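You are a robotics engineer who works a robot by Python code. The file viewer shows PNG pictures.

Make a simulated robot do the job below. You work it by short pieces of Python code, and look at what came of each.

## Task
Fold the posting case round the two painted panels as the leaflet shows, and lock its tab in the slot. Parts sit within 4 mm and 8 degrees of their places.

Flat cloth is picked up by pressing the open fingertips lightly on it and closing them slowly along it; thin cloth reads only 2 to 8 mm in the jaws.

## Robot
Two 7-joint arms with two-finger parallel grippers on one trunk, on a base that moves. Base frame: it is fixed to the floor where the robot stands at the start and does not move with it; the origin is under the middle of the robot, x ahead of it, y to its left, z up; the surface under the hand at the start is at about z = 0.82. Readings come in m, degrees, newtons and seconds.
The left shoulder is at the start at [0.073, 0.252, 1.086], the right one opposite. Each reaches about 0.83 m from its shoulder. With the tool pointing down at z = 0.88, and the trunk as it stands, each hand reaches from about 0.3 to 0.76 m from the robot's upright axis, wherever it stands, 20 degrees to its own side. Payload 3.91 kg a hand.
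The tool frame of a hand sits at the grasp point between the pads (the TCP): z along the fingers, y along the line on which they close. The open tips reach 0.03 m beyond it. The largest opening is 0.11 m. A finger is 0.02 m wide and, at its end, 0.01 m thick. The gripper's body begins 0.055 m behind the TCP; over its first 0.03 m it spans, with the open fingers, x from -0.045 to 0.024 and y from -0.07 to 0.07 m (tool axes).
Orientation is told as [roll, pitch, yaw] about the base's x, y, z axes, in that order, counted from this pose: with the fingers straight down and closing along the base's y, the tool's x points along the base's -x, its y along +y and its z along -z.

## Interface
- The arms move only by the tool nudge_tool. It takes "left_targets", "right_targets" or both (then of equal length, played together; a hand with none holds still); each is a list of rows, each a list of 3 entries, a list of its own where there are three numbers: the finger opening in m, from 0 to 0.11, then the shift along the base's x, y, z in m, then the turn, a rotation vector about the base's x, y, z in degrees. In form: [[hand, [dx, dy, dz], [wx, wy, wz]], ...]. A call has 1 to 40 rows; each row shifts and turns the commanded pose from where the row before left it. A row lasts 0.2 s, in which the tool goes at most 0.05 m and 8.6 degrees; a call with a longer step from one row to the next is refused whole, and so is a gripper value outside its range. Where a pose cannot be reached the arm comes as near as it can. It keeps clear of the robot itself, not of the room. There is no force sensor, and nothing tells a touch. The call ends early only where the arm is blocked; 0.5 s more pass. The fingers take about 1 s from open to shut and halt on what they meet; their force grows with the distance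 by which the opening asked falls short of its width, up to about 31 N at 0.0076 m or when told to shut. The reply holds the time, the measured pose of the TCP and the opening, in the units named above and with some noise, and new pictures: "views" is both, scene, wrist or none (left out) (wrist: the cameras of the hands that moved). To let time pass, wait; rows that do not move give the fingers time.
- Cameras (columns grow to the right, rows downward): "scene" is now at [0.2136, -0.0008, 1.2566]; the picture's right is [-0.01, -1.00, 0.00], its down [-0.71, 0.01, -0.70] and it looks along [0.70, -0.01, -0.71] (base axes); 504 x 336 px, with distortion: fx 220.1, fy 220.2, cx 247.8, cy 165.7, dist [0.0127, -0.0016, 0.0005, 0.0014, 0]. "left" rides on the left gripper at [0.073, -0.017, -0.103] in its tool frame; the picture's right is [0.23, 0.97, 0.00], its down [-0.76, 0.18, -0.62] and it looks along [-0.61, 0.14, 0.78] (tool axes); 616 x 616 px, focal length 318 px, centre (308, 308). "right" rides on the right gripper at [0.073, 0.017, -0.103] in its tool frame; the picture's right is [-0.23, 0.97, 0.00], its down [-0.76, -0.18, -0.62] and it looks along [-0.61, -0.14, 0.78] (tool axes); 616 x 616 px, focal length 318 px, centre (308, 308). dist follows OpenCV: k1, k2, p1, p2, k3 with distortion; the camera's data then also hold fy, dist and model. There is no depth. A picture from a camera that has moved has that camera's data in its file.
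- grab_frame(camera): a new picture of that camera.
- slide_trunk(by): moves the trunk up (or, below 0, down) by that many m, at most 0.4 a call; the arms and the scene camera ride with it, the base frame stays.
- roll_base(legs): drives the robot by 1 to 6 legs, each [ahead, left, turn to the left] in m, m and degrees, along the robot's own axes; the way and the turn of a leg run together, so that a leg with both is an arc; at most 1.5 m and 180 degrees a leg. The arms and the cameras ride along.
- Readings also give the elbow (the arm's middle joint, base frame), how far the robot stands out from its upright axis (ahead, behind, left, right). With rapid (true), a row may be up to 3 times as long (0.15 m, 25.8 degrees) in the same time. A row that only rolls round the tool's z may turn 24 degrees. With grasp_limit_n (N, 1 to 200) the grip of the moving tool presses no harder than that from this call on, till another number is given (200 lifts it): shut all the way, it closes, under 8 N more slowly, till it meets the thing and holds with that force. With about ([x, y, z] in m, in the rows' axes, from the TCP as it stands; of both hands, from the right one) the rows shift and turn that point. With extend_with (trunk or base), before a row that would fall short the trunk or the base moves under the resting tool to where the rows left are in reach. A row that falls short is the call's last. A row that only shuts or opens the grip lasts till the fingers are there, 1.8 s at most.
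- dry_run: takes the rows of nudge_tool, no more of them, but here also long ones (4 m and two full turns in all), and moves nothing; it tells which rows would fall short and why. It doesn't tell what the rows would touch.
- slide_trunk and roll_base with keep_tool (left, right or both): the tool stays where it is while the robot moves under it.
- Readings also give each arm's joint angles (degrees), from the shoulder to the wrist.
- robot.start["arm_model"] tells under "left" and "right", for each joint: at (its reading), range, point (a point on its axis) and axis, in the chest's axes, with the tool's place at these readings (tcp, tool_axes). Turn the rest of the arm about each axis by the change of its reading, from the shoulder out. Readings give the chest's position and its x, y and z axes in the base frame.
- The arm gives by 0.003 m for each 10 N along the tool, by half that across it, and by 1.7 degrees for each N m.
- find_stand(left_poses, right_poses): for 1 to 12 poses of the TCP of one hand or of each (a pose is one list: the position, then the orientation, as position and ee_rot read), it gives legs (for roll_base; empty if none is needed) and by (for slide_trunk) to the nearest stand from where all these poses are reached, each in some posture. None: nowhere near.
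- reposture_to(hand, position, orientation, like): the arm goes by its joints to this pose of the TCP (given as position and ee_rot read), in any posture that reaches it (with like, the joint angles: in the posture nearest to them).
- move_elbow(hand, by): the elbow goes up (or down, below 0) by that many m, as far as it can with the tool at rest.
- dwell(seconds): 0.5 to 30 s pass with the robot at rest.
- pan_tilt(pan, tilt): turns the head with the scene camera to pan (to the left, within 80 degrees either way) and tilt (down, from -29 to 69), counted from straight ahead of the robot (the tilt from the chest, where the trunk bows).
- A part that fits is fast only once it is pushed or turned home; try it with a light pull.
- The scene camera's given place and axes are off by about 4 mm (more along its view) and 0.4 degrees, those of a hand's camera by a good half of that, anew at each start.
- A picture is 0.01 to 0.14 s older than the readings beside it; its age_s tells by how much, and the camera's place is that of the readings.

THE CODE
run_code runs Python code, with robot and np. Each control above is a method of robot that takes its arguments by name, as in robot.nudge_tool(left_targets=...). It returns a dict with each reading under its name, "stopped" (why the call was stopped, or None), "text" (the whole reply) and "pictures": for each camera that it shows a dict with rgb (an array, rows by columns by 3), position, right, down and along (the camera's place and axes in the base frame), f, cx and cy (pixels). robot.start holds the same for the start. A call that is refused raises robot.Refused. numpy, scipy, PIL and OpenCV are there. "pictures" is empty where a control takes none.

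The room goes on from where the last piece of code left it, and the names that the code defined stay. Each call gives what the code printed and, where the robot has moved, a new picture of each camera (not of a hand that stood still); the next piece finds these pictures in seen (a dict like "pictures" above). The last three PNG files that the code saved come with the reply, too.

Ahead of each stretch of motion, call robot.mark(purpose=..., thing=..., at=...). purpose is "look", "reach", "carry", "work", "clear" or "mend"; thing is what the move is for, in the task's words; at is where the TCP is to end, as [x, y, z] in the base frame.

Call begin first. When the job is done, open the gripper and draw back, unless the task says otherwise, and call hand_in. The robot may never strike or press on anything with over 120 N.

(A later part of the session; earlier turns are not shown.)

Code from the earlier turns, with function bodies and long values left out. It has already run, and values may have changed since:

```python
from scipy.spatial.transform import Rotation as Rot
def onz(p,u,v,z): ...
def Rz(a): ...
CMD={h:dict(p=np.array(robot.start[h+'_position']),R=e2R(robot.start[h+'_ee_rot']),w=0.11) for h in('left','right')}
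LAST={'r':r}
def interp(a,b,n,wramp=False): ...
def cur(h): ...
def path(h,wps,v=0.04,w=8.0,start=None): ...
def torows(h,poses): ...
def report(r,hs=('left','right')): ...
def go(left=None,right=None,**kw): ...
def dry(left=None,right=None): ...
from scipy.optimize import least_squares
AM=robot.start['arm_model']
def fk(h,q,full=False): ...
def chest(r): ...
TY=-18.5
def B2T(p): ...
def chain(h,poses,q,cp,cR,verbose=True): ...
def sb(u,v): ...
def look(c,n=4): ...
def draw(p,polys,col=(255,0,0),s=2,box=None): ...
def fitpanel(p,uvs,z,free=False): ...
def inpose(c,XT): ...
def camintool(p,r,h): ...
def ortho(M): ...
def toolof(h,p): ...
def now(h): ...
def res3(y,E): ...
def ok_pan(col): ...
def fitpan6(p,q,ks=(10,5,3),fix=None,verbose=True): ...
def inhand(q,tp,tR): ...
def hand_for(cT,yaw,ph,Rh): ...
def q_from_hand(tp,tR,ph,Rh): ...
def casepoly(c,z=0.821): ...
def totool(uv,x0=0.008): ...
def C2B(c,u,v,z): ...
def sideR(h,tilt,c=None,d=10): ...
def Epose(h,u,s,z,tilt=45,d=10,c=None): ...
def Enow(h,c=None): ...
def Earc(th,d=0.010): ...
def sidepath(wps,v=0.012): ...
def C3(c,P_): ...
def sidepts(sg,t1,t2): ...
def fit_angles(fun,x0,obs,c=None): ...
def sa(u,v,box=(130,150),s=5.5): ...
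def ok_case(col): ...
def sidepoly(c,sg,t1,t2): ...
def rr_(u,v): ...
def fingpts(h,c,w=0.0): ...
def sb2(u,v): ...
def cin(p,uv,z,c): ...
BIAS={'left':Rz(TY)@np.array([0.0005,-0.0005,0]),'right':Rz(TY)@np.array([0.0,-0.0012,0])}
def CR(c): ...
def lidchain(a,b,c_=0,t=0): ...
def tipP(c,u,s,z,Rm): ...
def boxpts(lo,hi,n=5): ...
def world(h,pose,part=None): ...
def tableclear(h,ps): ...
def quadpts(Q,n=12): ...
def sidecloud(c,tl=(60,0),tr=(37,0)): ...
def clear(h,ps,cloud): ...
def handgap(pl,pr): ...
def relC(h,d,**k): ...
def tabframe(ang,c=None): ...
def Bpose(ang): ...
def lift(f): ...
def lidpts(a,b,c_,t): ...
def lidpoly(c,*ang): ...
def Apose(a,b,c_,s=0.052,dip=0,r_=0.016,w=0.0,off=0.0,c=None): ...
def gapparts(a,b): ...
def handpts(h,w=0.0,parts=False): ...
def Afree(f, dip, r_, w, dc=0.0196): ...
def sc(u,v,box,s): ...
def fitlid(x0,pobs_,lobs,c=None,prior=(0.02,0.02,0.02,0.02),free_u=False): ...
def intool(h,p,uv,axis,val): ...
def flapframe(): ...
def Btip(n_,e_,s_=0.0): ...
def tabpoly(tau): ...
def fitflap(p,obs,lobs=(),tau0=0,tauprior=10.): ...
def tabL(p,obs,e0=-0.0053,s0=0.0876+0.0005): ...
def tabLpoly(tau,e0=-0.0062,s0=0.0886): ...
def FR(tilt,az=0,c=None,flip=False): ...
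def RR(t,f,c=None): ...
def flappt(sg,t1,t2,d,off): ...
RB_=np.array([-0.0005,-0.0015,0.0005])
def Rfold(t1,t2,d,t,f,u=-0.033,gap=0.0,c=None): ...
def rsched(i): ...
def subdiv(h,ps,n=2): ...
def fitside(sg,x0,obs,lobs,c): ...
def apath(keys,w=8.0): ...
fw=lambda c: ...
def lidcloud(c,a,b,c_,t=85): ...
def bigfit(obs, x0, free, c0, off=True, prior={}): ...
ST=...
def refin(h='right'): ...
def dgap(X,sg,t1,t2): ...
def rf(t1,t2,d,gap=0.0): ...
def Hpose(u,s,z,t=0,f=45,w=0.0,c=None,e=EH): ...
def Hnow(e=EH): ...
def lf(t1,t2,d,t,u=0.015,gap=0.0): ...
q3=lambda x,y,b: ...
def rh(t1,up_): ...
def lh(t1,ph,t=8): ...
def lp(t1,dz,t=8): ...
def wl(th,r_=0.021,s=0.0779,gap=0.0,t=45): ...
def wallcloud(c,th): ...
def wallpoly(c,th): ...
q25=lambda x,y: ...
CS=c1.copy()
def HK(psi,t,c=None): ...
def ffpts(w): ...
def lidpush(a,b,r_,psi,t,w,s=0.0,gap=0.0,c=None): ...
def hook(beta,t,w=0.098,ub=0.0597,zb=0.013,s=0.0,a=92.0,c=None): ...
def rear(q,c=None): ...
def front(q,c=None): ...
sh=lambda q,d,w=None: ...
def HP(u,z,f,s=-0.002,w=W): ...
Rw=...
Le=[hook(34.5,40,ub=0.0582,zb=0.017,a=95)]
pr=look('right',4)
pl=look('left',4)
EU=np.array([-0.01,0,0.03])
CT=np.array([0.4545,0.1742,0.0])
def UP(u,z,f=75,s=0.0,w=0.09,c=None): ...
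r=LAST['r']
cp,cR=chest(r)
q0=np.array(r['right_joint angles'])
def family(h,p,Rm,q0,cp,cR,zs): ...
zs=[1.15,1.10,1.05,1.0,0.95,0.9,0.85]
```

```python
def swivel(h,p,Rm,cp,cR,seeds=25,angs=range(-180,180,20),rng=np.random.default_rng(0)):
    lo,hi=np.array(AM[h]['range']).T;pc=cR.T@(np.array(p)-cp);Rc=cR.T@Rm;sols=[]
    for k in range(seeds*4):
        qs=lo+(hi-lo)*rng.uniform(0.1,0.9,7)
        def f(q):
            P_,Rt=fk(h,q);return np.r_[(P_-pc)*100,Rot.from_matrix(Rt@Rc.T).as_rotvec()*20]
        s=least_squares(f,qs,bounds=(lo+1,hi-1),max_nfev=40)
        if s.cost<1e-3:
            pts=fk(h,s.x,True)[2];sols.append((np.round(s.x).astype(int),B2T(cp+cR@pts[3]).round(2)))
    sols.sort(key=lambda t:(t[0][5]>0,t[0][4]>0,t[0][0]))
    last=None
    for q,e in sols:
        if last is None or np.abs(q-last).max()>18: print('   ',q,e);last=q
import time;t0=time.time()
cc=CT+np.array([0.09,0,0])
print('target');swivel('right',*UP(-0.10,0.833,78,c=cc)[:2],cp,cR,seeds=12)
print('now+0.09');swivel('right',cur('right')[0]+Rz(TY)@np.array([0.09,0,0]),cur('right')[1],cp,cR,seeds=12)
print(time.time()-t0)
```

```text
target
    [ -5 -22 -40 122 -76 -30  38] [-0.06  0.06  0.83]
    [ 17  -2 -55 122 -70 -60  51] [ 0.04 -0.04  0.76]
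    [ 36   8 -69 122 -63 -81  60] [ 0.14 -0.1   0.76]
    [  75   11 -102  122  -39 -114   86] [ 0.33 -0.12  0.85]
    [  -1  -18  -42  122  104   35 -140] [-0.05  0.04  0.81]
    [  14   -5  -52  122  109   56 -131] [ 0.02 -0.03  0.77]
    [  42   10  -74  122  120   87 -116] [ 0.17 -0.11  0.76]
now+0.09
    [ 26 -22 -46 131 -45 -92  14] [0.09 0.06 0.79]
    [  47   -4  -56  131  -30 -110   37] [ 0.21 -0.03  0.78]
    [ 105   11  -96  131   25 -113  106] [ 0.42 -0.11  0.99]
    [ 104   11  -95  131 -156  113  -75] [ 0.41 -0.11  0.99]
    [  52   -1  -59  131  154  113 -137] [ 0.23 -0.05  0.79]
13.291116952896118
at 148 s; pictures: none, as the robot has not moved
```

```python
O_=np.array([0.0792,0.1561,0.0])
def equiv(q,back,left,turn):
    # pose as the robot would see it from its present stand after the base has moved
    Rt=Rz(turn);d=Rz(-18.2)@np.array([-back,left,0.0])
    return (Rt.T@(q[0]-O_-d)+O_,Rt.T@q[1],q[2])
def margin(h,q):
    lo,hi=np.array(AM[h]['range']).T;return np.minimum(q-lo,hi-q)
ql=np.array(r['left_joint angles'])
RP=[UP(-0.115,0.85,62,c=CT),UP(-0.105,0.835,76,c=CT),UP(-0.06,0.83,78,c=CT)]
LP=[hook(27,38,ub=0.056,zb=0.016),hook(1,30,c=CT)]
for back,left,turn in[(0.12,0,0),(0.10,-0.08,0),(0.08,0,-20),(0.10,0,-25),(0.10,-0.05,-20),(0.12,0,-30),(0.10,0.05,-30)]:
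    print('==',back,left,turn)
    tr=robot.dry_run(right_targets=torows('right',[equiv(q,back,left,turn) for q in [cur('right')]+RP]))['text'][:110]
    tl=robot.dry_run(left_targets=torows('left',[equiv(q,back,left,turn) for q in LP]))['text'][:110]
    print(tr,'|',tl)
    chain('right',[(str(i),)+equiv(q,back,left,turn)[:2] for i,q in enumerate([cur('right')]+RP)],q0,cp,cR)
    chain('left',[(str(i),)+equiv(q,back,left,turn)[:2] for i,q in enumerate(LP)],ql,cp,cR)
```

```text
== 0.12 0 0
every row is in reach | every row is in reach
  right 0 [ 139    2 -121  127 -135   86  -47] err 0.0 0.0 elbow [ 0.42 -0.07  1.18]
  right 1 [ 132   -9 -127  128 -143  104  -33] err 0.0 0.0 elbow [ 0.42 -0.    1.14]
  right 2 [ 127  -16 -138  121 -152  114  -26] err 0.0 0.0 elbow [0.41 0.03 1.1 ]
  right 3 [ 128  -15 -141  115 -155  107  -28] err 0.0 0.0 elbow [0.41 0.03 1.11]
  left 0 [107   5 -68  37 115 -97 -46] err 0.0 0.0 elbow [0.42 0.43 1.02]
  left 1 [105  18 -73  74  98 -79 -36] err 0.0 0.0 elbow [0.41 0.5  1.01]
== 0.1 -0.08 0
right hand would fall short: row 3 (row 3: the arm would meet the robot's body; short by 0.012 m and 7.0 degre | every row is in reach
  right 0 [ 135  -10 -115  116 -130   90  -48] err 0.0 0.0 elbow [0.41 0.01 1.16]
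  right 1 [ 131  -21 -122  116 -136  104  -35] err 0.0 0.0 elbow [0.4  0.06 1.13]
  right 2 [ 121  -22 -129  110 -152  114  -37] err 3.6 1.6 elbow [0.4  0.07 1.07]
  right 3 [ 121  -21 -132  104 -155  110  -38] err 0.0 0.0 elbow [0.4  0.06 1.07]
  left 0 [103  20 -66  55 116 -98 -42] err 0.0 0.0 elbow [0.41 0.51 1.  ]
  left 1 [101  31 -69  85  99 -82 -37] err 0.0 0.0 elbow [0.38 0.57 1.  ]
== 0.08 0 -20
right hand would fall short: row 3, 4 (row 3: the arm would meet the robot's body; short by 0.018 m and 10.0 d | every row is in reach
  right 0 [ 137  -15 -114  118 -136   80  -55] err 0.0 0.0 elbow [0.4  0.03 1.17]
  right 1 [ 129  -22 -121  121 -149   99  -45] err 0.0 0.0 elbow [0.39 0.07 1.12]
  right 2 [ 121  -22 -127  116 -163  107  -46] err 8.3 4.3 elbow [0.4  0.07 1.07]
  right 3 [ 123  -22 -129  110 -163   99  -46] err 9.2 5.1 elbow [0.4  0.07 1.08]
  left 0 [ 91  49 -60  89 118 -82 -26] err 0.0 0.0 elbow [0.31 0.66 0.99]
  left 1 [ 93  54 -64 109  95 -73 -18] err 0.0 0.0 elbow [0.3  0.68 1.  ]
== 0.1 0 -25
right hand would fall short: row 3, 4 (row 3: the arm would meet the robot's body; short by 0.025 m and 14.0 d | every row is in reach
  right 0 [ 137  -18 -114  111 -137   74  -61] err 0.0 0.0 elbow [0.4  0.05 1.17]
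  right 1 [ 126  -22 -119  115 -153   94  -53] err 0.0 0.0 elbow [0.4  0.07 1.1 ]
  right 2 [ 121  -22 -124  112 -163   98  -52] err 13.4 7.0 elbow [0.4  0.07 1.08]
  right 3 [ 123  -22 -125  105 -163   90  -53] err 15.2 8.3 elbow [0.4  0.07 1.08]
  left 0 [ 90  55 -58  89 121 -82 -28] err 0.0 0.0 elbow [0.28 0.68 0.99]
  left 1 [ 91  61 -62 109  98 -72 -20] err 0.0 0.0 elbow [0.26 0.7  1.01]
== 0.1 -0.05 -20
right hand would fall short: row 2, 3, 4 (row 2: the arm would meet the robot's body; short by 0.011 m and 3.0 | every row is in reach
  right 0 [ 136  -21 -112  107 -133   79  -60] err 0.0 0.0 elbow [0.39 0.07 1.16]
  right 1 [ 115  -22 -114  110 -158  102  -61] err 0.0 0.0 elbow [0.39 0.07 1.05]
  right 2 [ 117  -22 -120  109 -163  101  -56] err 18.4 8.0 elbow [0.39 0.07 1.05]
  right 3 [ 118  -22 -122  102 -163   93  -56] err 19.2 8.8 elbow [0.4  0.07 1.06]
  left 0 [ 91  53 -59  85 121 -87 -32] err 0.0 0.0 elbow [0.3  0.67 0.99]
  left 1 [ 91  60 -61 107 100 -75 -27] err 0.0 0.0 elbow [0.27 0.7  1.01]
== 0.12 0 -30
right hand would fall short: row 2, 3, 4 (row 2: the arm would meet the robot's body; short by 0.008 m and 2.0 | every row is in reach
  right 0 [ 137  -22 -113  104 -136   69  -66] err 0.0 0.0 elbow [0.39 0.07 1.16]
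  right 1 [ 121  -22 -116  109 -158   89  -62] err 0.0 0.0 elbow [0.4  0.07 1.08]
  right 2 [ 121  -22 -120  108 -163   89  -59] err 18.7 9.8 elbow [0.4  0.07 1.08]
  right 3 [ 121  -22 -121  100 -163   81  -61] err 21.4 11.6 elbow [0.4  0.07 1.08]
  left 0 [ 88  62 -58  88 124 -81 -30] err 0.0 0.0 elbow [0.25 0.71 1.01]
  left 1 [ 89  68 -60 109 100 -70 -23] err 0.0 0.0 elbow [0.23 0.72 1.02]
== 0.1 0.05 -30
right hand would fall short: row 3, 4 (row 3: the arm would meet the robot's body; short by 0.021 m and 12.0 d | every row is in reach
  right 0 [ 139  -14 -116  114 -140   69  -62] err 0.0 0.0 elbow [0.4  0.03 1.17]
  right 1 [ 133  -21 -123  119 -155   86  -48] err 0.0 0.0 elbow [0.4  0.06 1.14]
  right 2 [ 127  -22 -127  115 -163   93  -47] err 11.1 7.1 elbow [0.4  0.07 1.1 ]
  right 3 [ 127  -22 -128  107 -163   86  -49] err 13.2 8.9 elbow [0.4  0.07 1.11]
  left 0 [ 89  57 -58  91 120 -77 -24] err 0.0 0.0 elbow [0.27 0.69 1.  ]
  left 1 [ 91  61 -62 111  95 -69 -14] err 0.0 0.0 elbow [0.26 0.7  1.01]
at 148 s; pictures: scene
```

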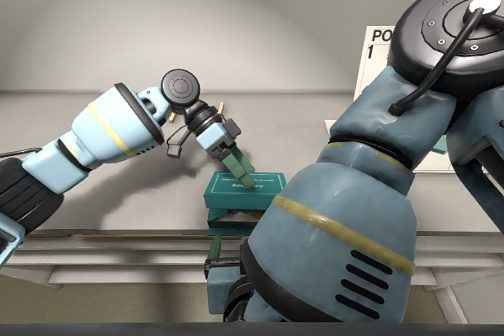

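```python
LP=[hook(24,36,ub=0.056,zb=0.016),hook(1,30,c=CT)]
RP=[UP(-0.115,0.85,62,c=CT),UP(-0.10,0.835,76,c=CT),UP(-0.06,0.83,78,c=CT)]
for back,left,turn in[(0.13,0,0),(0.12,0.04,0),(0.11,0.08,0),(0.13,0.03,0)]:
    print('==',back,left,turn)
    tr=robot.dry_run(right_targets=torows('right',[equiv(q,back,left,turn) for q in [cur('right')]+RP]))['text'][:110]
    tl=robot.dry_run(left_targets=torows('left',[equiv(q,back,left,turn) for q in LP]))['text'][:110]
    print(tr,'|',tl)
    chain('right',[(str(i),)+equiv(q,back,left,turn)[:2] for i,q in enumerate([cur('right')]+RP)],q0,cp,cR)
    chain('left',[(str(i),)+equiv(q,back,left,turn)[:2] for i,q in enumerate(LP)],ql,cp,cR)
print(clear('right',[cur('right')],lidcloud(CS,92,64,45)),clear('right',[cur('right')],lidcloud(CS,92,66,45)))
```

```text
== 0.13 0 0
every row is in reach | every row is in reach
  right 0 [ 139    3 -121  126 -136   85  -48] err 0.0 0.0 elbow [ 0.42 -0.07  1.18]
  right 1 [ 133   -8 -127  127 -144  102  -34] err 0.0 0.0 elbow [ 0.42 -0.01  1.14]
  right 2 [ 127  -15 -138  120 -153  111  -28] err 0.0 0.0 elbow [0.41 0.03 1.11]
  right 3 [ 128  -14 -140  114 -156  106  -29] err 0.0 0.0 elbow [0.42 0.02 1.11]
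  left 0 [108   3 -69  34 113 -97 -49] err 0.0 0.0 elbow [0.42 0.42 1.03]
  left 1 [105  17 -73  70  99 -79 -38] err 0.0 0.0 elbow [0.41 0.49 1.01]
== 0.12 0.04 0
every row is in reach | every row is in reach
  right 0 [ 141    8 -124  133 -139   85  -46] err 0.0 0.0 elbow [ 0.42 -0.1   1.19]
  right 1 [ 133   -3 -130  134 -147  105  -32] err 0.0 0.0 elbow [ 0.42 -0.04  1.14]
  right 2 [ 128  -12 -141  127 -155  114  -24] err 0.0 0.0 elbow [0.42 0.01 1.11]
  right 3 [ 129  -11 -144  121 -158  108  -25] err 0.0 0.0 elbow [0.42 0.   1.11]
  left 0 [108   0 -69  34 113 -94 -46] err 0.0 0.0 elbow [0.42 0.39 1.03]
  left 1 [106  12 -75  69  98 -77 -35] err 0.0 0.0 elbow [0.42 0.47 1.01]
== 0.11 0.08 0
every row is in reach | every row is in reach
  right 0 [ 143   13 -129  139 -143   85  -44] err 0.0 0.0 elbow [ 0.41 -0.13  1.2 ]
  right 1 [ 132    2 -134  140 -152  107  -30] err 0.0 0.0 elbow [ 0.43 -0.07  1.14]
  right 2 [ 131  -10 -146  133 -155  114  -18] err 3.0 1.4 elbow [ 0.42 -0.    1.12]
  right 3 [ 128   -5 -146  127 -163  112  -25] err 1.7 0.8 elbow [ 0.43 -0.03  1.11]
  left 0 [108  -5 -70  32 112 -92 -45] err 0.0 0.0 elbow [0.42 0.37 1.03]
  left 1 [107   7 -76  67  98 -75 -32] err 0.0 0.0 elbow [0.42 0.44 1.02]
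== 0.13 0.03 0
every row is in reach | every row is in reach
  right 0 [ 140    7 -124  130 -138   84  -47] err 0.0 0.0 elbow [ 0.42 -0.1   1.19]
  right 1 [ 133   -4 -129  131 -147  103  -33] err 0.0 0.0 elbow [ 0.42 -0.03  1.14]
  right 2 [ 127  -11 -140  124 -157  113  -27] err 0.0 0.0 elbow [0.42 0.   1.1 ]
  right 3 [ 128  -10 -142  118 -160  107  -28] err 0.0 0.0 elbow [ 0.42 -0.01  1.11]
  left 0 [109  -3 -70  27 113 -96 -50] err 0.0 0.0 elbow [0.42 0.38 1.03]
  left 1 [106  13 -75  67  99 -78 -37] err 0.0 0.0 elbow [0.42 0.47 1.01]
[27.] [23.]
at 148 s; pictures: scene
```

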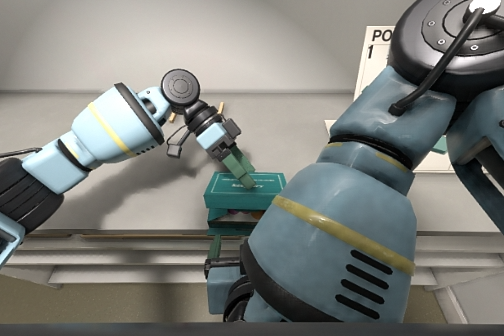

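```python
Lf=[hook(b_,t_,ub=0.0582,zb=z_,a=90) for b_,t_,z_ in[(29,39,0.0165),(23.5,38,0.016),(18,37,0.0155)]]
print(clear('right',[cur('right')],lidcloud(CS,90,72,45)))
robot.mark(purpose='work',thing='lid',at=Lf[-1][0].tolist())
r=go(left=Lf)
robot.mark(purpose='reach',thing='front wall',at=cur('right')[0].tolist())
r=robot.roll_base(legs=[[-0.13,0,0]],keep_tool='both');LAST['r']=r
print(r['text']);report(r)
pr=look('right',4);pl=look('left',4);psn=look('scene',4)
draw(pr,wallpoly(CS,39)+lidpoly(CS,90,72,45,85)+sidepoly(CS,-1,90,83)+sidepoly(CS,1,90,83),s=3,box=(80,120,560,420)).save('a.png')
draw(pl,lidpoly(CS,90,72,45,85)+sidepoly(CS,1,90,83),s=2.5,box=(0,0,616,400)).save('c.png')
```

```text
[17.]
left p [0.5257 0.0167 0.8837] err mm [ 1.1 -2.  -1.3] rot [-31.6, -32.6, -91.3] err [ 0.1  0.1 -0. ] w 0.0984 q [96.2, 25.7, -67.7, 92.1, 106.8, -79.3, -22.2] elb [0.5388, 0.3944, 0.9711]
t 148.9 stopped None chest [0.13, 0.1383, 1.0988]
time_s: 152.5
left_position: [0.5231, 0.0178, 0.8844]
left_ee_rot: [-31.2, -32.8, -91.5]
left_width: 0.0982
left_joint angles: [105.1, 8.0, -66.3, 46.0, 108.1, -91.3, -46.5]
left_elbow: [0.4159, 0.3281, 1.0117]
right_position: [0.3826, 0.0515, 0.8846]
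right_ee_rot: [0.0, -49.9, -15.8]
right_width: 0.1002
right_joint angles: [139.0, 3.7, -121.0, 125.3, -135.5, 83.8, -49.1]
right_elbow: [0.2472, -0.1617, 1.1812]
trunk travel left (down, up): [-0.353, 0.161]
robot x, y, heading: [-0.0473, 0.1947, -18.6]
stands out: [0.728, 0.305, 0.351, 0.328]
chest position: [0.0051, 0.1788, 1.0993]
chest axes: [[0.8175, -0.2712, -0.5081], [0.3149, 0.9491, 0.0], [0.4823, -0.16, 0.8613]]
head pan, tilt: [0.0, 52.0]
left p [0.5231 0.0178 0.8844] err mm [-1.5 -0.9 -0.6] rot [-31.2, -32.8, -91.5] err [-0.1 -0.3 -0. ] w 0.0982 q [105.1, 8.0, -66.3, 46.0, 108.1, -91.3, -46.5] elb [0.4159, 0.3281, 1.0117]
right p [0.3826 0.0515 0.8846] err mm [ 3.7 -3.7  3.2] rot [0.0, -49.9, -15.8] err [ 0.   0.1 -0. ] w 0.1002 q [139.0, 3.7, -121.0, 125.3, -135.5, 83.8, -49.1] elb [0.2472, -0.1617, 1.1812]
t 152.5 stopped None chest [0.0051, 0.1788, 1.0993]
at 152 s; pictures: scene, left, a.png, c.png
```

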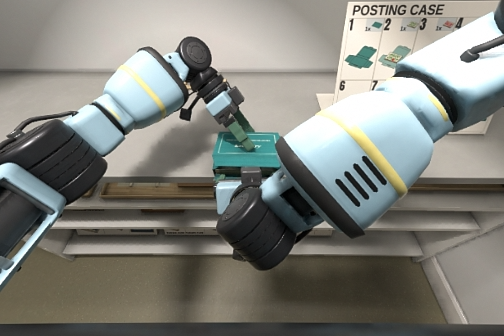

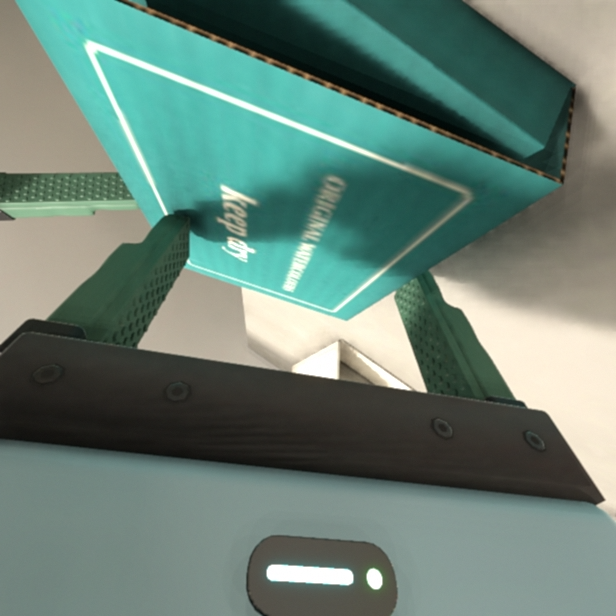

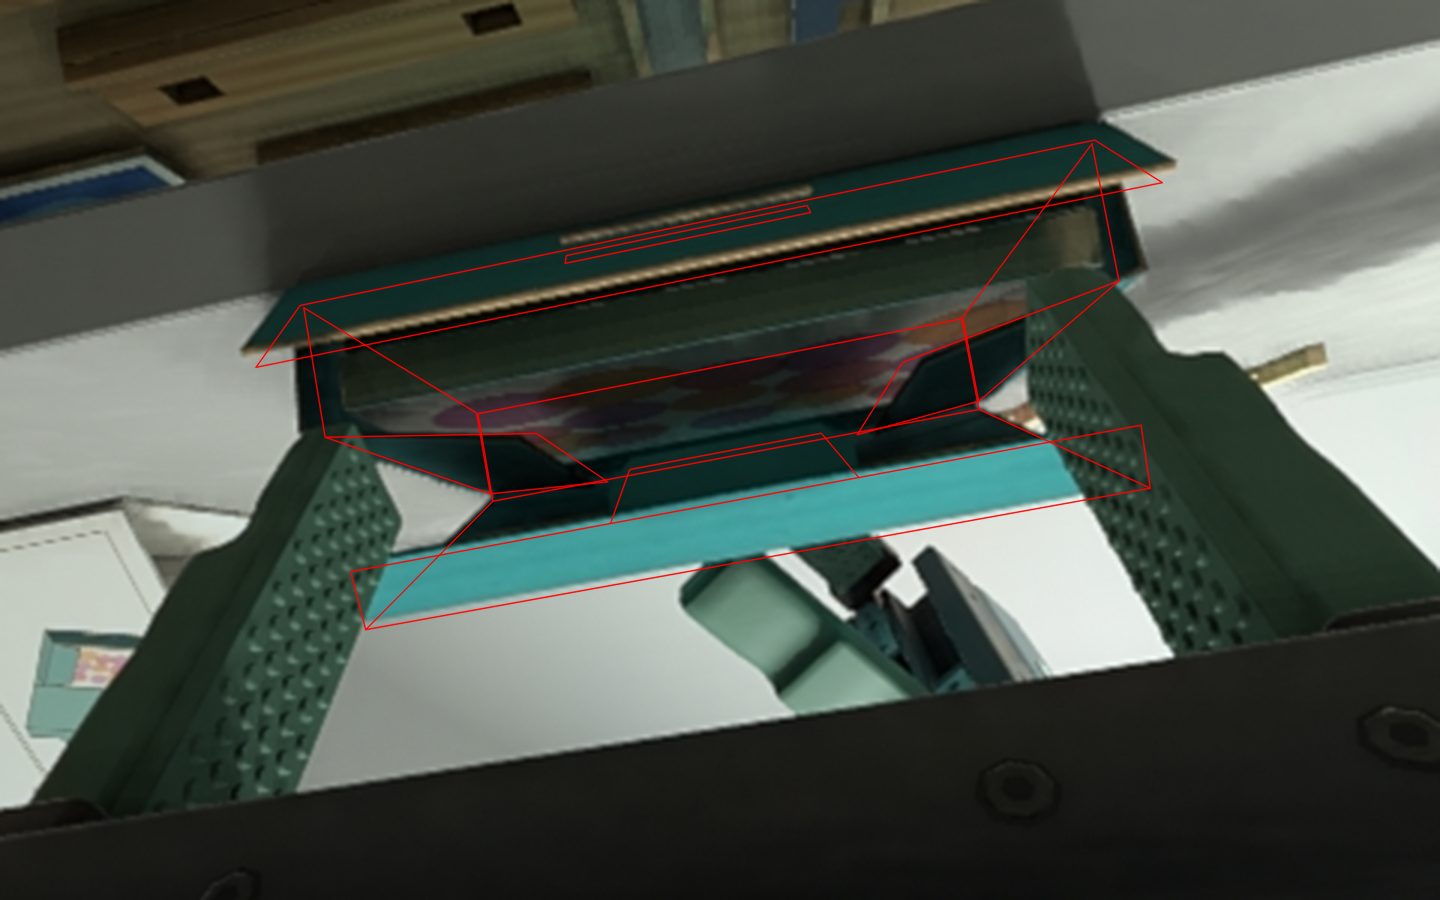

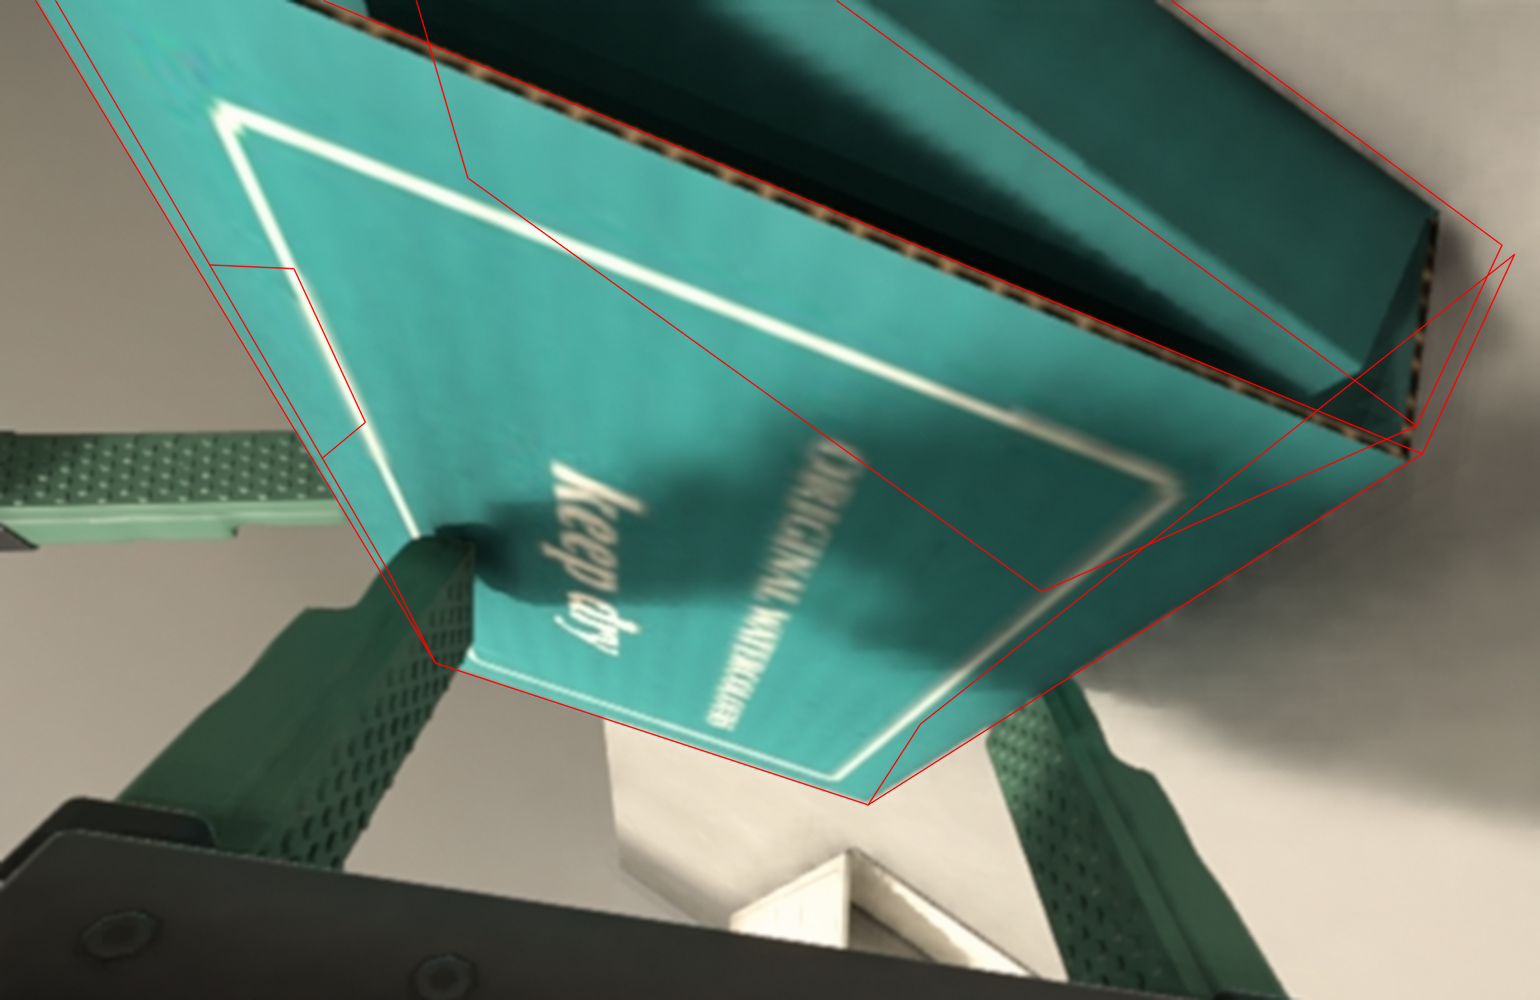

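```python
b2=(80,120)
ST.update(l1=84,l2=88,r1=84,r2=88,f=39,d1=78,d2=85,d3=45,d4=85,hs=26.7,hf=28.4,hb=28.8,ll=119)
obs=[(pl,k,i,q25(*uv)) for k,i,uv in[('D',0,(1436,213)),('D',1,(1409,457)),('L',4,(1361,370)),('D',6,(869,800)),('D',(1,2),(297,0)),('L',(5,0),(1160,0)),('D',(2,7),(18*2.5,0)),('D',(7,2),(365,572))]]
obs+=[(pr,k,i,q3(*uv,b2)) for k,i,uv in[('F',1,(243,350)),('F',0,(1176,163)),('F',3,(293,287)),('F',2,(1102,121)),('R',1,(302,430)),('L',1,(1145,268)),('D',(3,8),(1045,441)),('D',(8,3),(392,555)),('D',(2,7),(1082,492)),('D',(7,2),(372,617))]]
c1,v=bigfit(obs,ST,['l1','r1','d1','d2','d3','hs','hf','hb','ll','f'],CS,prior=dict(hs=1,hf=1,hb=1,ll=0.5))
tp,tR=now('left');print('rear',(inpose(c1,B2T(tp+tR@np.array([0.01,0.049,0.03])))*1000).round(1),'front',(inpose(c1,B2T(tp+tR@np.array([0.01,-0.049,0.03])))*1000).round(1))
print('table edge',[B2T(onz(pr,*q3(*uv,b2),0.82)).round(4) for uv in[(0,352),(1440,40)]])
```

```text
case [0.4583 0.1742] -1.77 {'l1': np.float64(84.0), 'r1': np.float64(83.7), 'd1': np.float64(74.8), 'd2': np.float64(86.5), 'd3': np.float64(45.0), 'hs': np.float64(28.1), 'hf': np.float64(28.9), 'hb': np.float64(29.3), 'll': np.float64(118.0), 'f': np.float64(39.5)}
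off [-2.3  0.4 -0.2  2.3 -0.4 -2.2]
res [ 1.2  1.3  1.  -0.1 -0.8 -1.  -2.4 -0.2 -0.5  1.1 -2.  -5.   0.5 -0.  -0.  -0.2 -0.8 -0.3  0.2 -0.5  0.   0.5 -0.1 -0.2 -1.1 -1.1  0.2 -1.2]
rear [ 63.1  -2.4 834.9] front [-25.   -3.2 877.8]
table edge [array([0.3971, 0.038 , 0.82  ]), array([0.3983, 0.3091, 0.82  ])]
at 152 s; pictures: none, as the robot has not moved
```

```python
for h,B_ in(('left',BIAS['left']),('right',RB_)):
    tp,tR=now(h);pm=(tp+np.array(r[h+'_position']))/2
    print(h,((pm-B_-CMD[h]['p'])*1000).round(1));CMD[h]['p']=pm-B_
CS=c1.copy();yc=np.degrees(CS[2])
CT=np.array([CS[0]-0.009,CS[1],0.0])
W=0.092
print((inpose(CT,B2T(cur('right')[0]+RB_+cur('right')[1]@EU))*1000).round(1))
Ra=path('right',[UP(-0.096,0.863,57,c=CT,w=0.1),UP(-0.103,0.846,66,c=CT,w=W),UP(-0.100,0.833,76,c=CT,w=W)])
c0=cur('left');dT=lambda q,du,dv=0,dz=0:(q[0]+Rz(TY)@np.array([du,dv,dz]),q[1],q[2])
Lg=[c0]*2+interp(c0,dT(c0,-0.009),3)
print(len(Ra),clear('right',Ra,wallcloud(CS,39)),clear('right',Ra,wallcloud(CT,39)),clear('right',Ra,lidcloud(CT,75,87,45)),tableclear('right',Ra))
_=dry(left=Lg,right=Ra+[UP(-0.058,0.83,77,c=CT,w=W)])
```

```text
left [-2.1 -1.4 -1.1]
right [ 5.2 -2.2  1.5]
[-72.5  -2.2 871.8]
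5 [31. 30. 30. 27. 27.] [25. 23. 23. 20. 20.] [32. 39. 47. 50. 54.] [9000 9000 9000 9000 9000]
every row is in reach
at 152 s; pictures: scene
```

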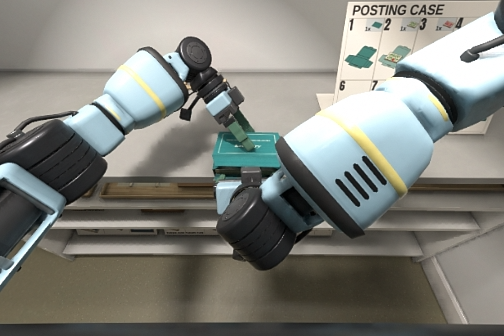

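```python
robot.mark(purpose='reach',thing='front wall',at=Ra[-1][0].tolist())
r=go(left=Lg,right=Ra)
pr=look('right',4);pl=look('left',4);psn=look('scene',4)
draw(pr,wallpoly(CT,39)+lidpoly(CT,75,87,45,85)+sidepoly(CT,-1,84,88)+sidepoly(CT,1,84,88),s=3,box=(80,120,560,420)).save('a.png')
draw(pl,lidpoly(CT,75,87,45,85)+sidepoly(CT,1,84,88),s=2.5,box=(0,0,616,400)).save('c.png')
```

```text
left p [0.5157 0.0212 0.8854] err mm [1.7 1.  1.5] rot [-31.1, -32.8, -91.5] err [-0.1 -0.3  0. ] w 0.0986 q [104.5, 10.1, -66.1, 51.2, 108.1, -90.5, -43.7] elb [0.4168, 0.3402, 1.0066]
right p [0.3554 0.066  0.8295] err mm [-1.7  0.2 -0.6] rot [0.4, -76.1, -18.7] err [ 0.1 -0.1  0.2] w 0.0923 q [126.8, -14.5, -137.2, 120.8, -153.9, 112.8, -28.2] elb [0.2756, -0.0699, 1.0979]
t 153.9 stopped None chest [0.0063, 0.1793, 1.0958]
at 154 s; pictures: scene, right, left, a.png, c.png
```

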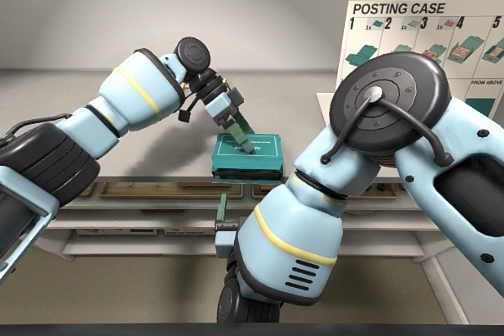

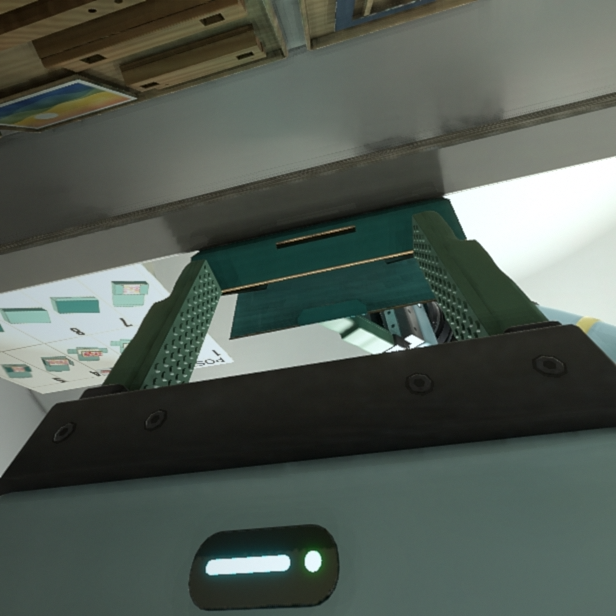

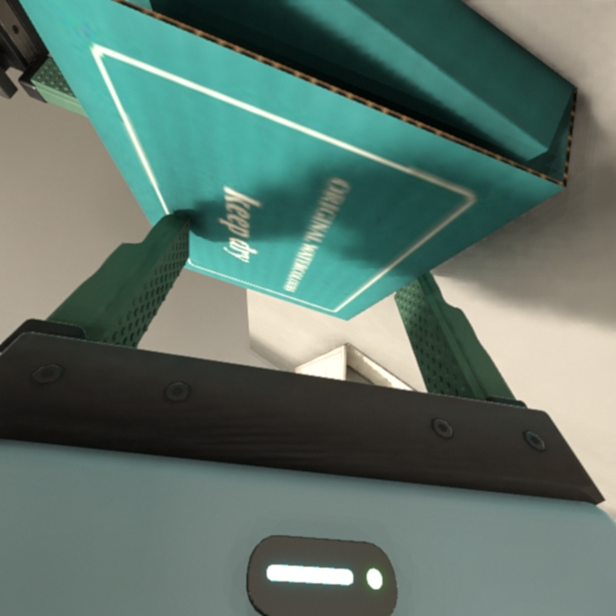

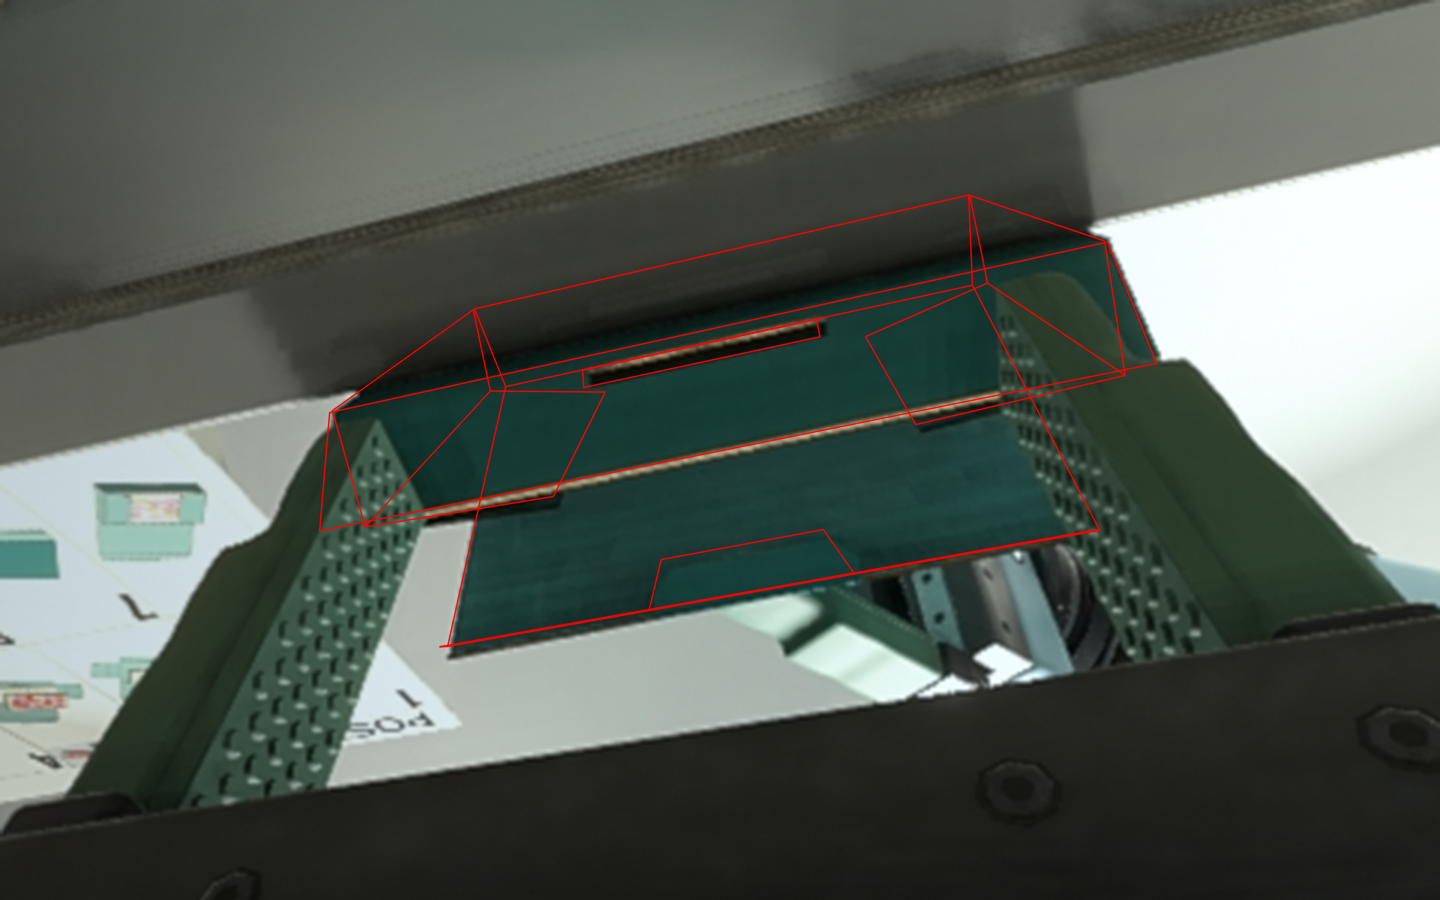

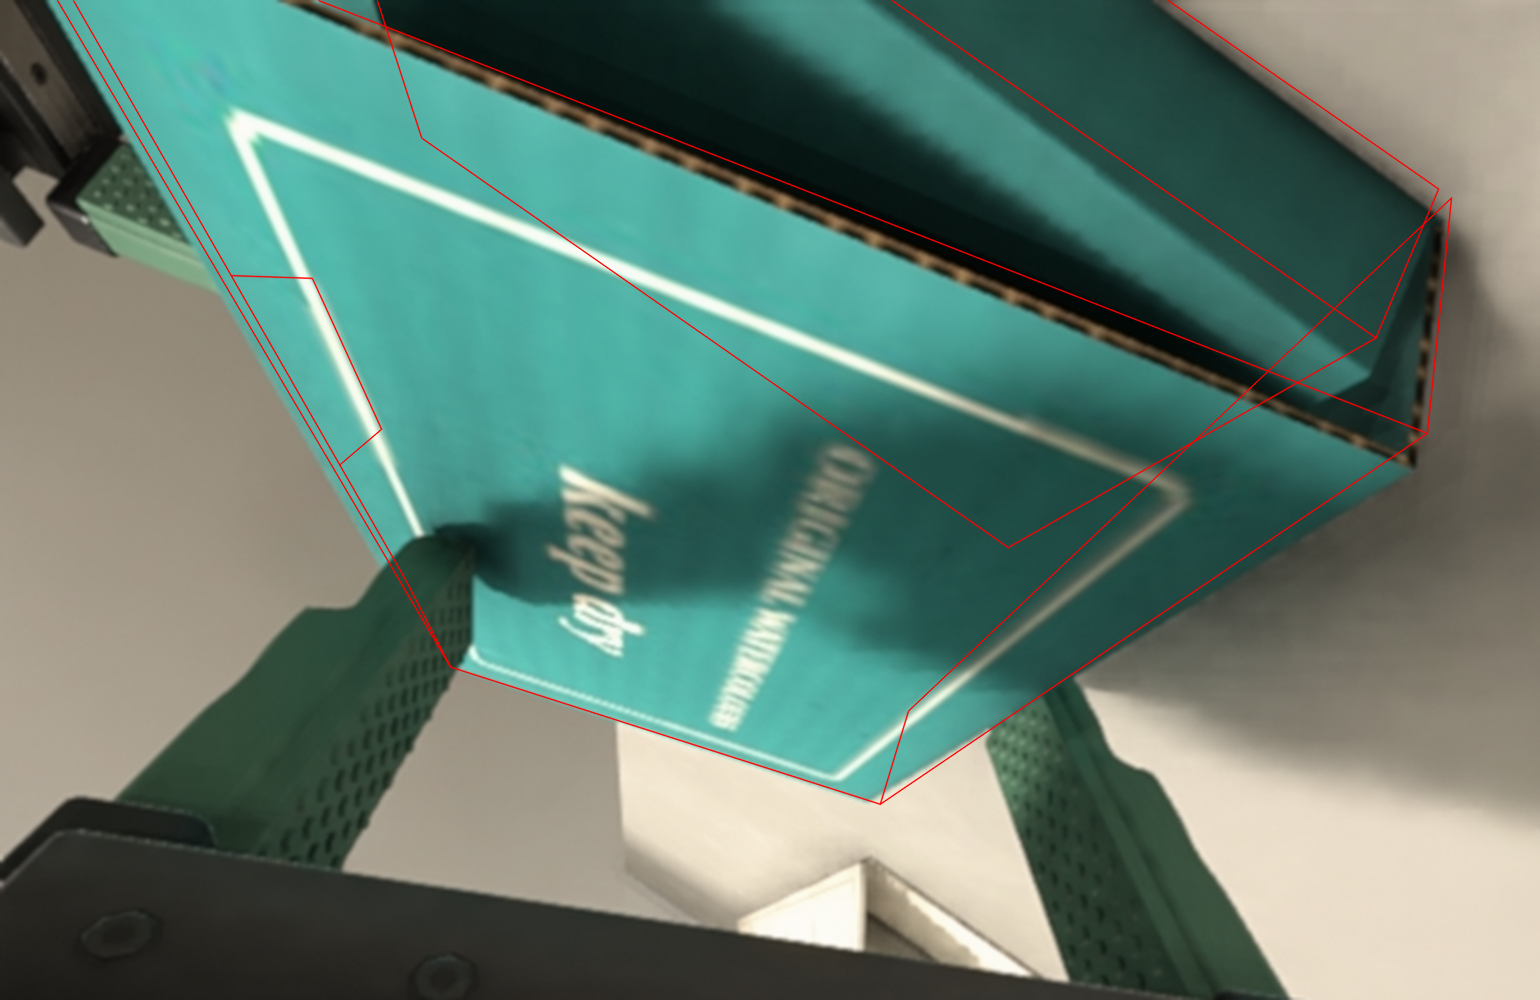

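```python
Rb=[UP(u_,0.8335,76,c=CT,w=W) for u_ in(-0.086,-0.077,-0.071,-0.066,-0.0615,-0.0575)]
robot.mark(purpose='work',thing='front wall',at=Rb[-1][0].tolist())
r=go(right=Rb)
pr=look('right',4);pl=look('left',4);psn=look('scene',4)
C2=CT+np.array([0.003,0,0])
draw(pr,wallpoly(C2,85)+lidpoly(C2,88,74,45,85)+sidepoly(C2,-1,84,88)+sidepoly(C2,1,84,88),s=3,box=(80,120,560,420)).save('a.png')
draw(pl,lidpoly(C2,88,74,45,85)+sidepoly(C2,1,84,88),s=2.5,box=(0,0,616,400)).save('c.png')
```

```text
right p [0.3945 0.0514 0.8315] err mm [-2.9 -0.9  0.9] rot [-0.1, -76.1, -18.7] err [-0.1 -0.1 -0.3] w 0.0924 q [129.2, -12.1, -138.3, 116.3, -155.2, 105.3, -30.3] elb [0.2782, -0.0814, 1.1101]
t 155.4 stopped None chest [0.0061, 0.1794, 1.0959]
at 155 s; pictures: scene, right, a.png, c.png
```

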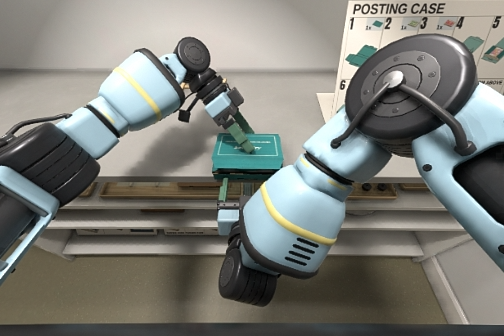

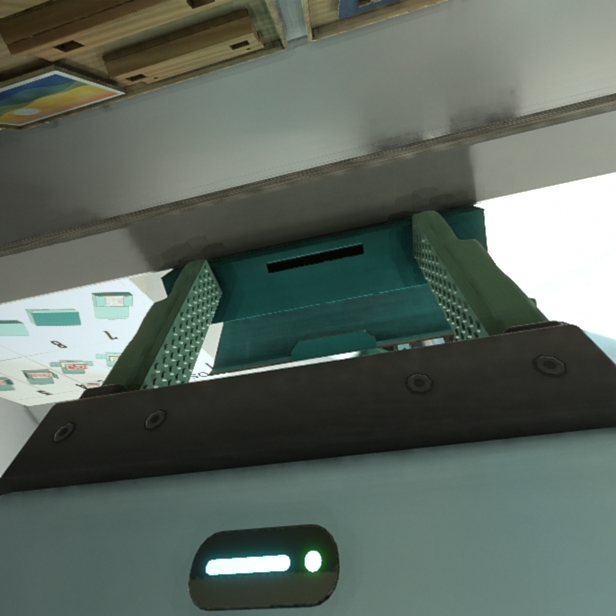

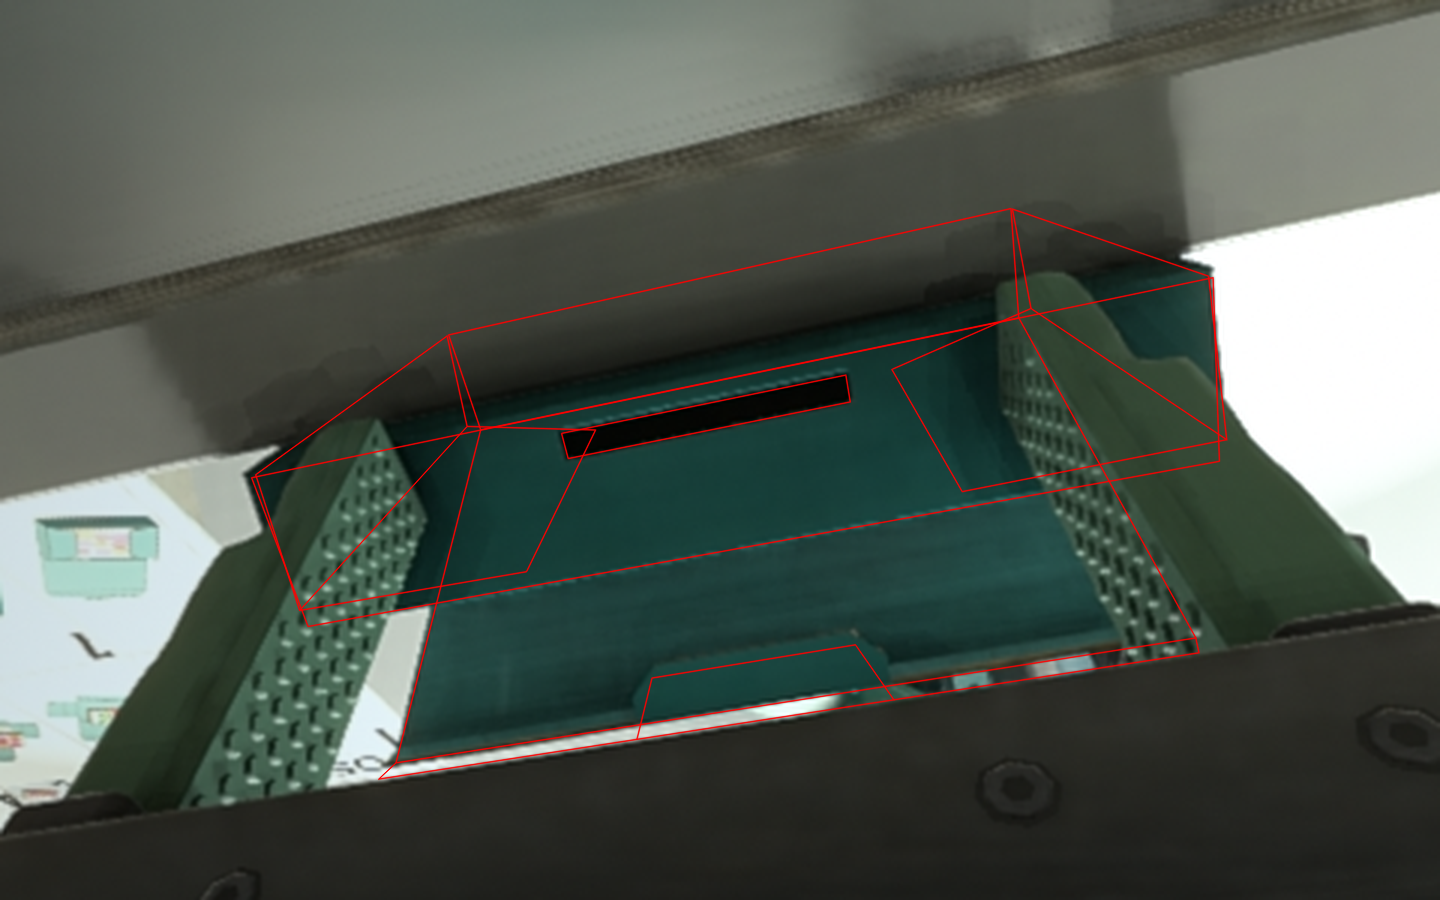

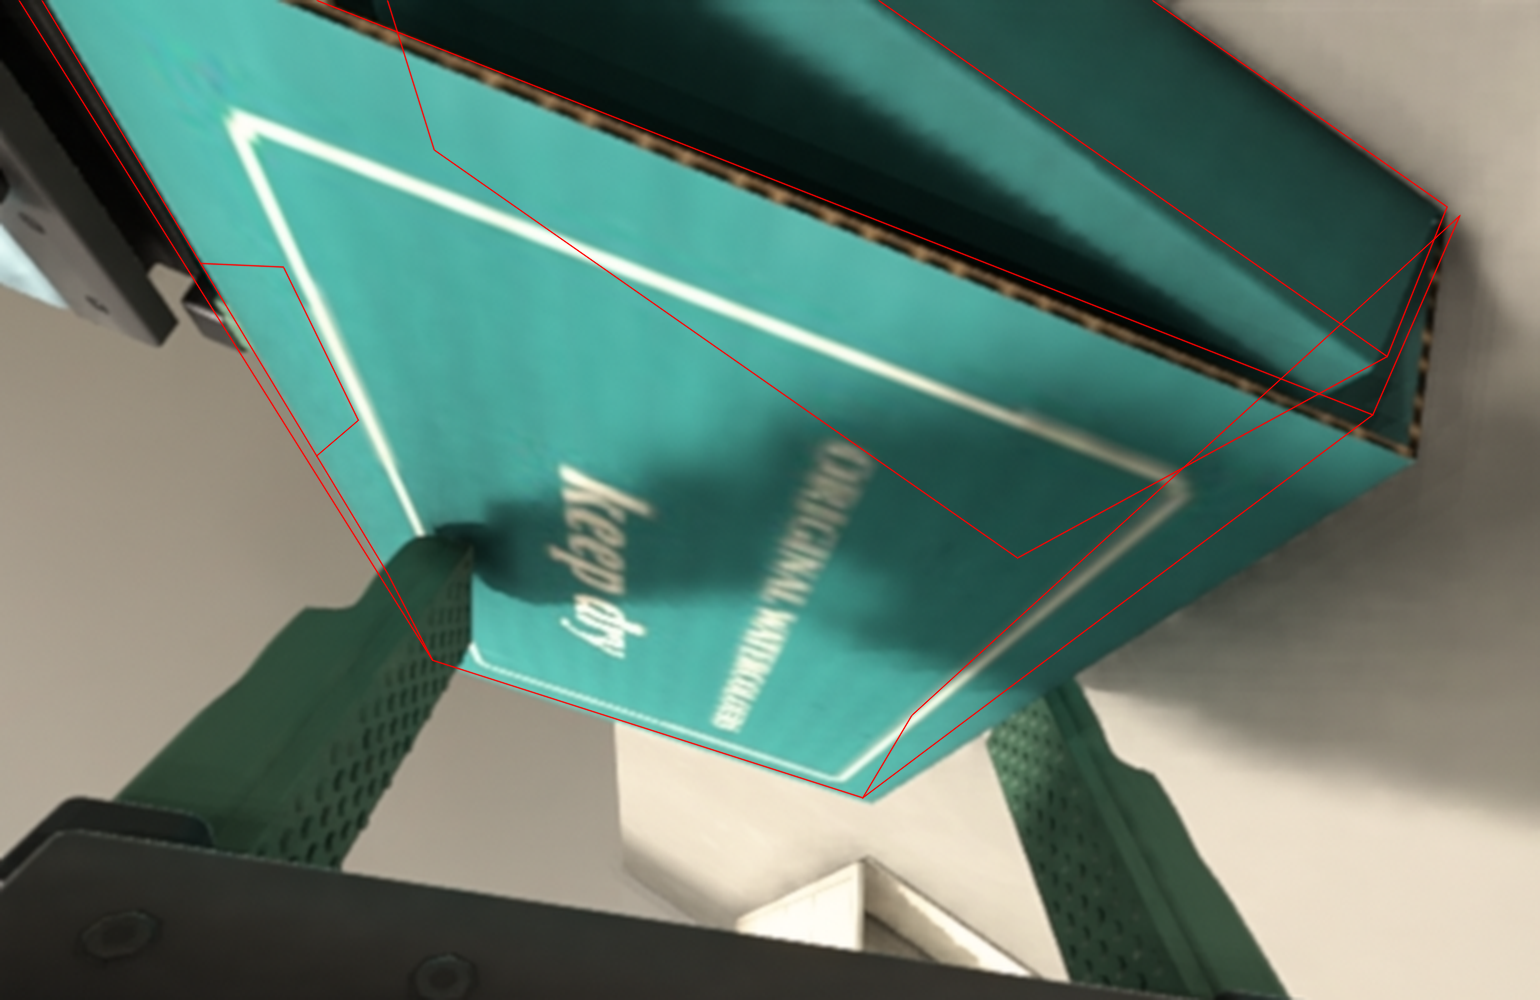

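```python
Rc=[UP(u_,z_,76,c=CT,w=W) for u_,z_ in((-0.0558,0.8330),(-0.0541,0.8322),(-0.0524,0.8314))]
r=go(right=Rc)
pr=look('right',4);pl=look('left',4);psn=look('scene',4)
C2=CT+np.array([0.006,0,0])
draw(pr,wallpoly(C2,91)+lidpoly(C2,88,74,45,85),s=3,box=(80,120,560,420)).save('a.png')
draw(pl,lidpoly(C2,88,74,45,85)+sidepoly(C2,1,84,88),s=2.5,box=(0,0,616,400)).save('c.png')
```

```text
right p [0.4    0.0499 0.83  ] err mm [-2.2 -0.8  1.5] rot [-0.5, -76.1, -18.4] err [-0.1 -0.1 -0.4] w 0.0924 q [129.1, -12.1, -138.6, 115.4, -155.3, 104.6, -30.6] elb [0.2782, -0.0814, 1.1101]
t 156.4 stopped None chest [0.006, 0.1795, 1.0959]
at 156 s; pictures: scene, right, a.png, c.png
```

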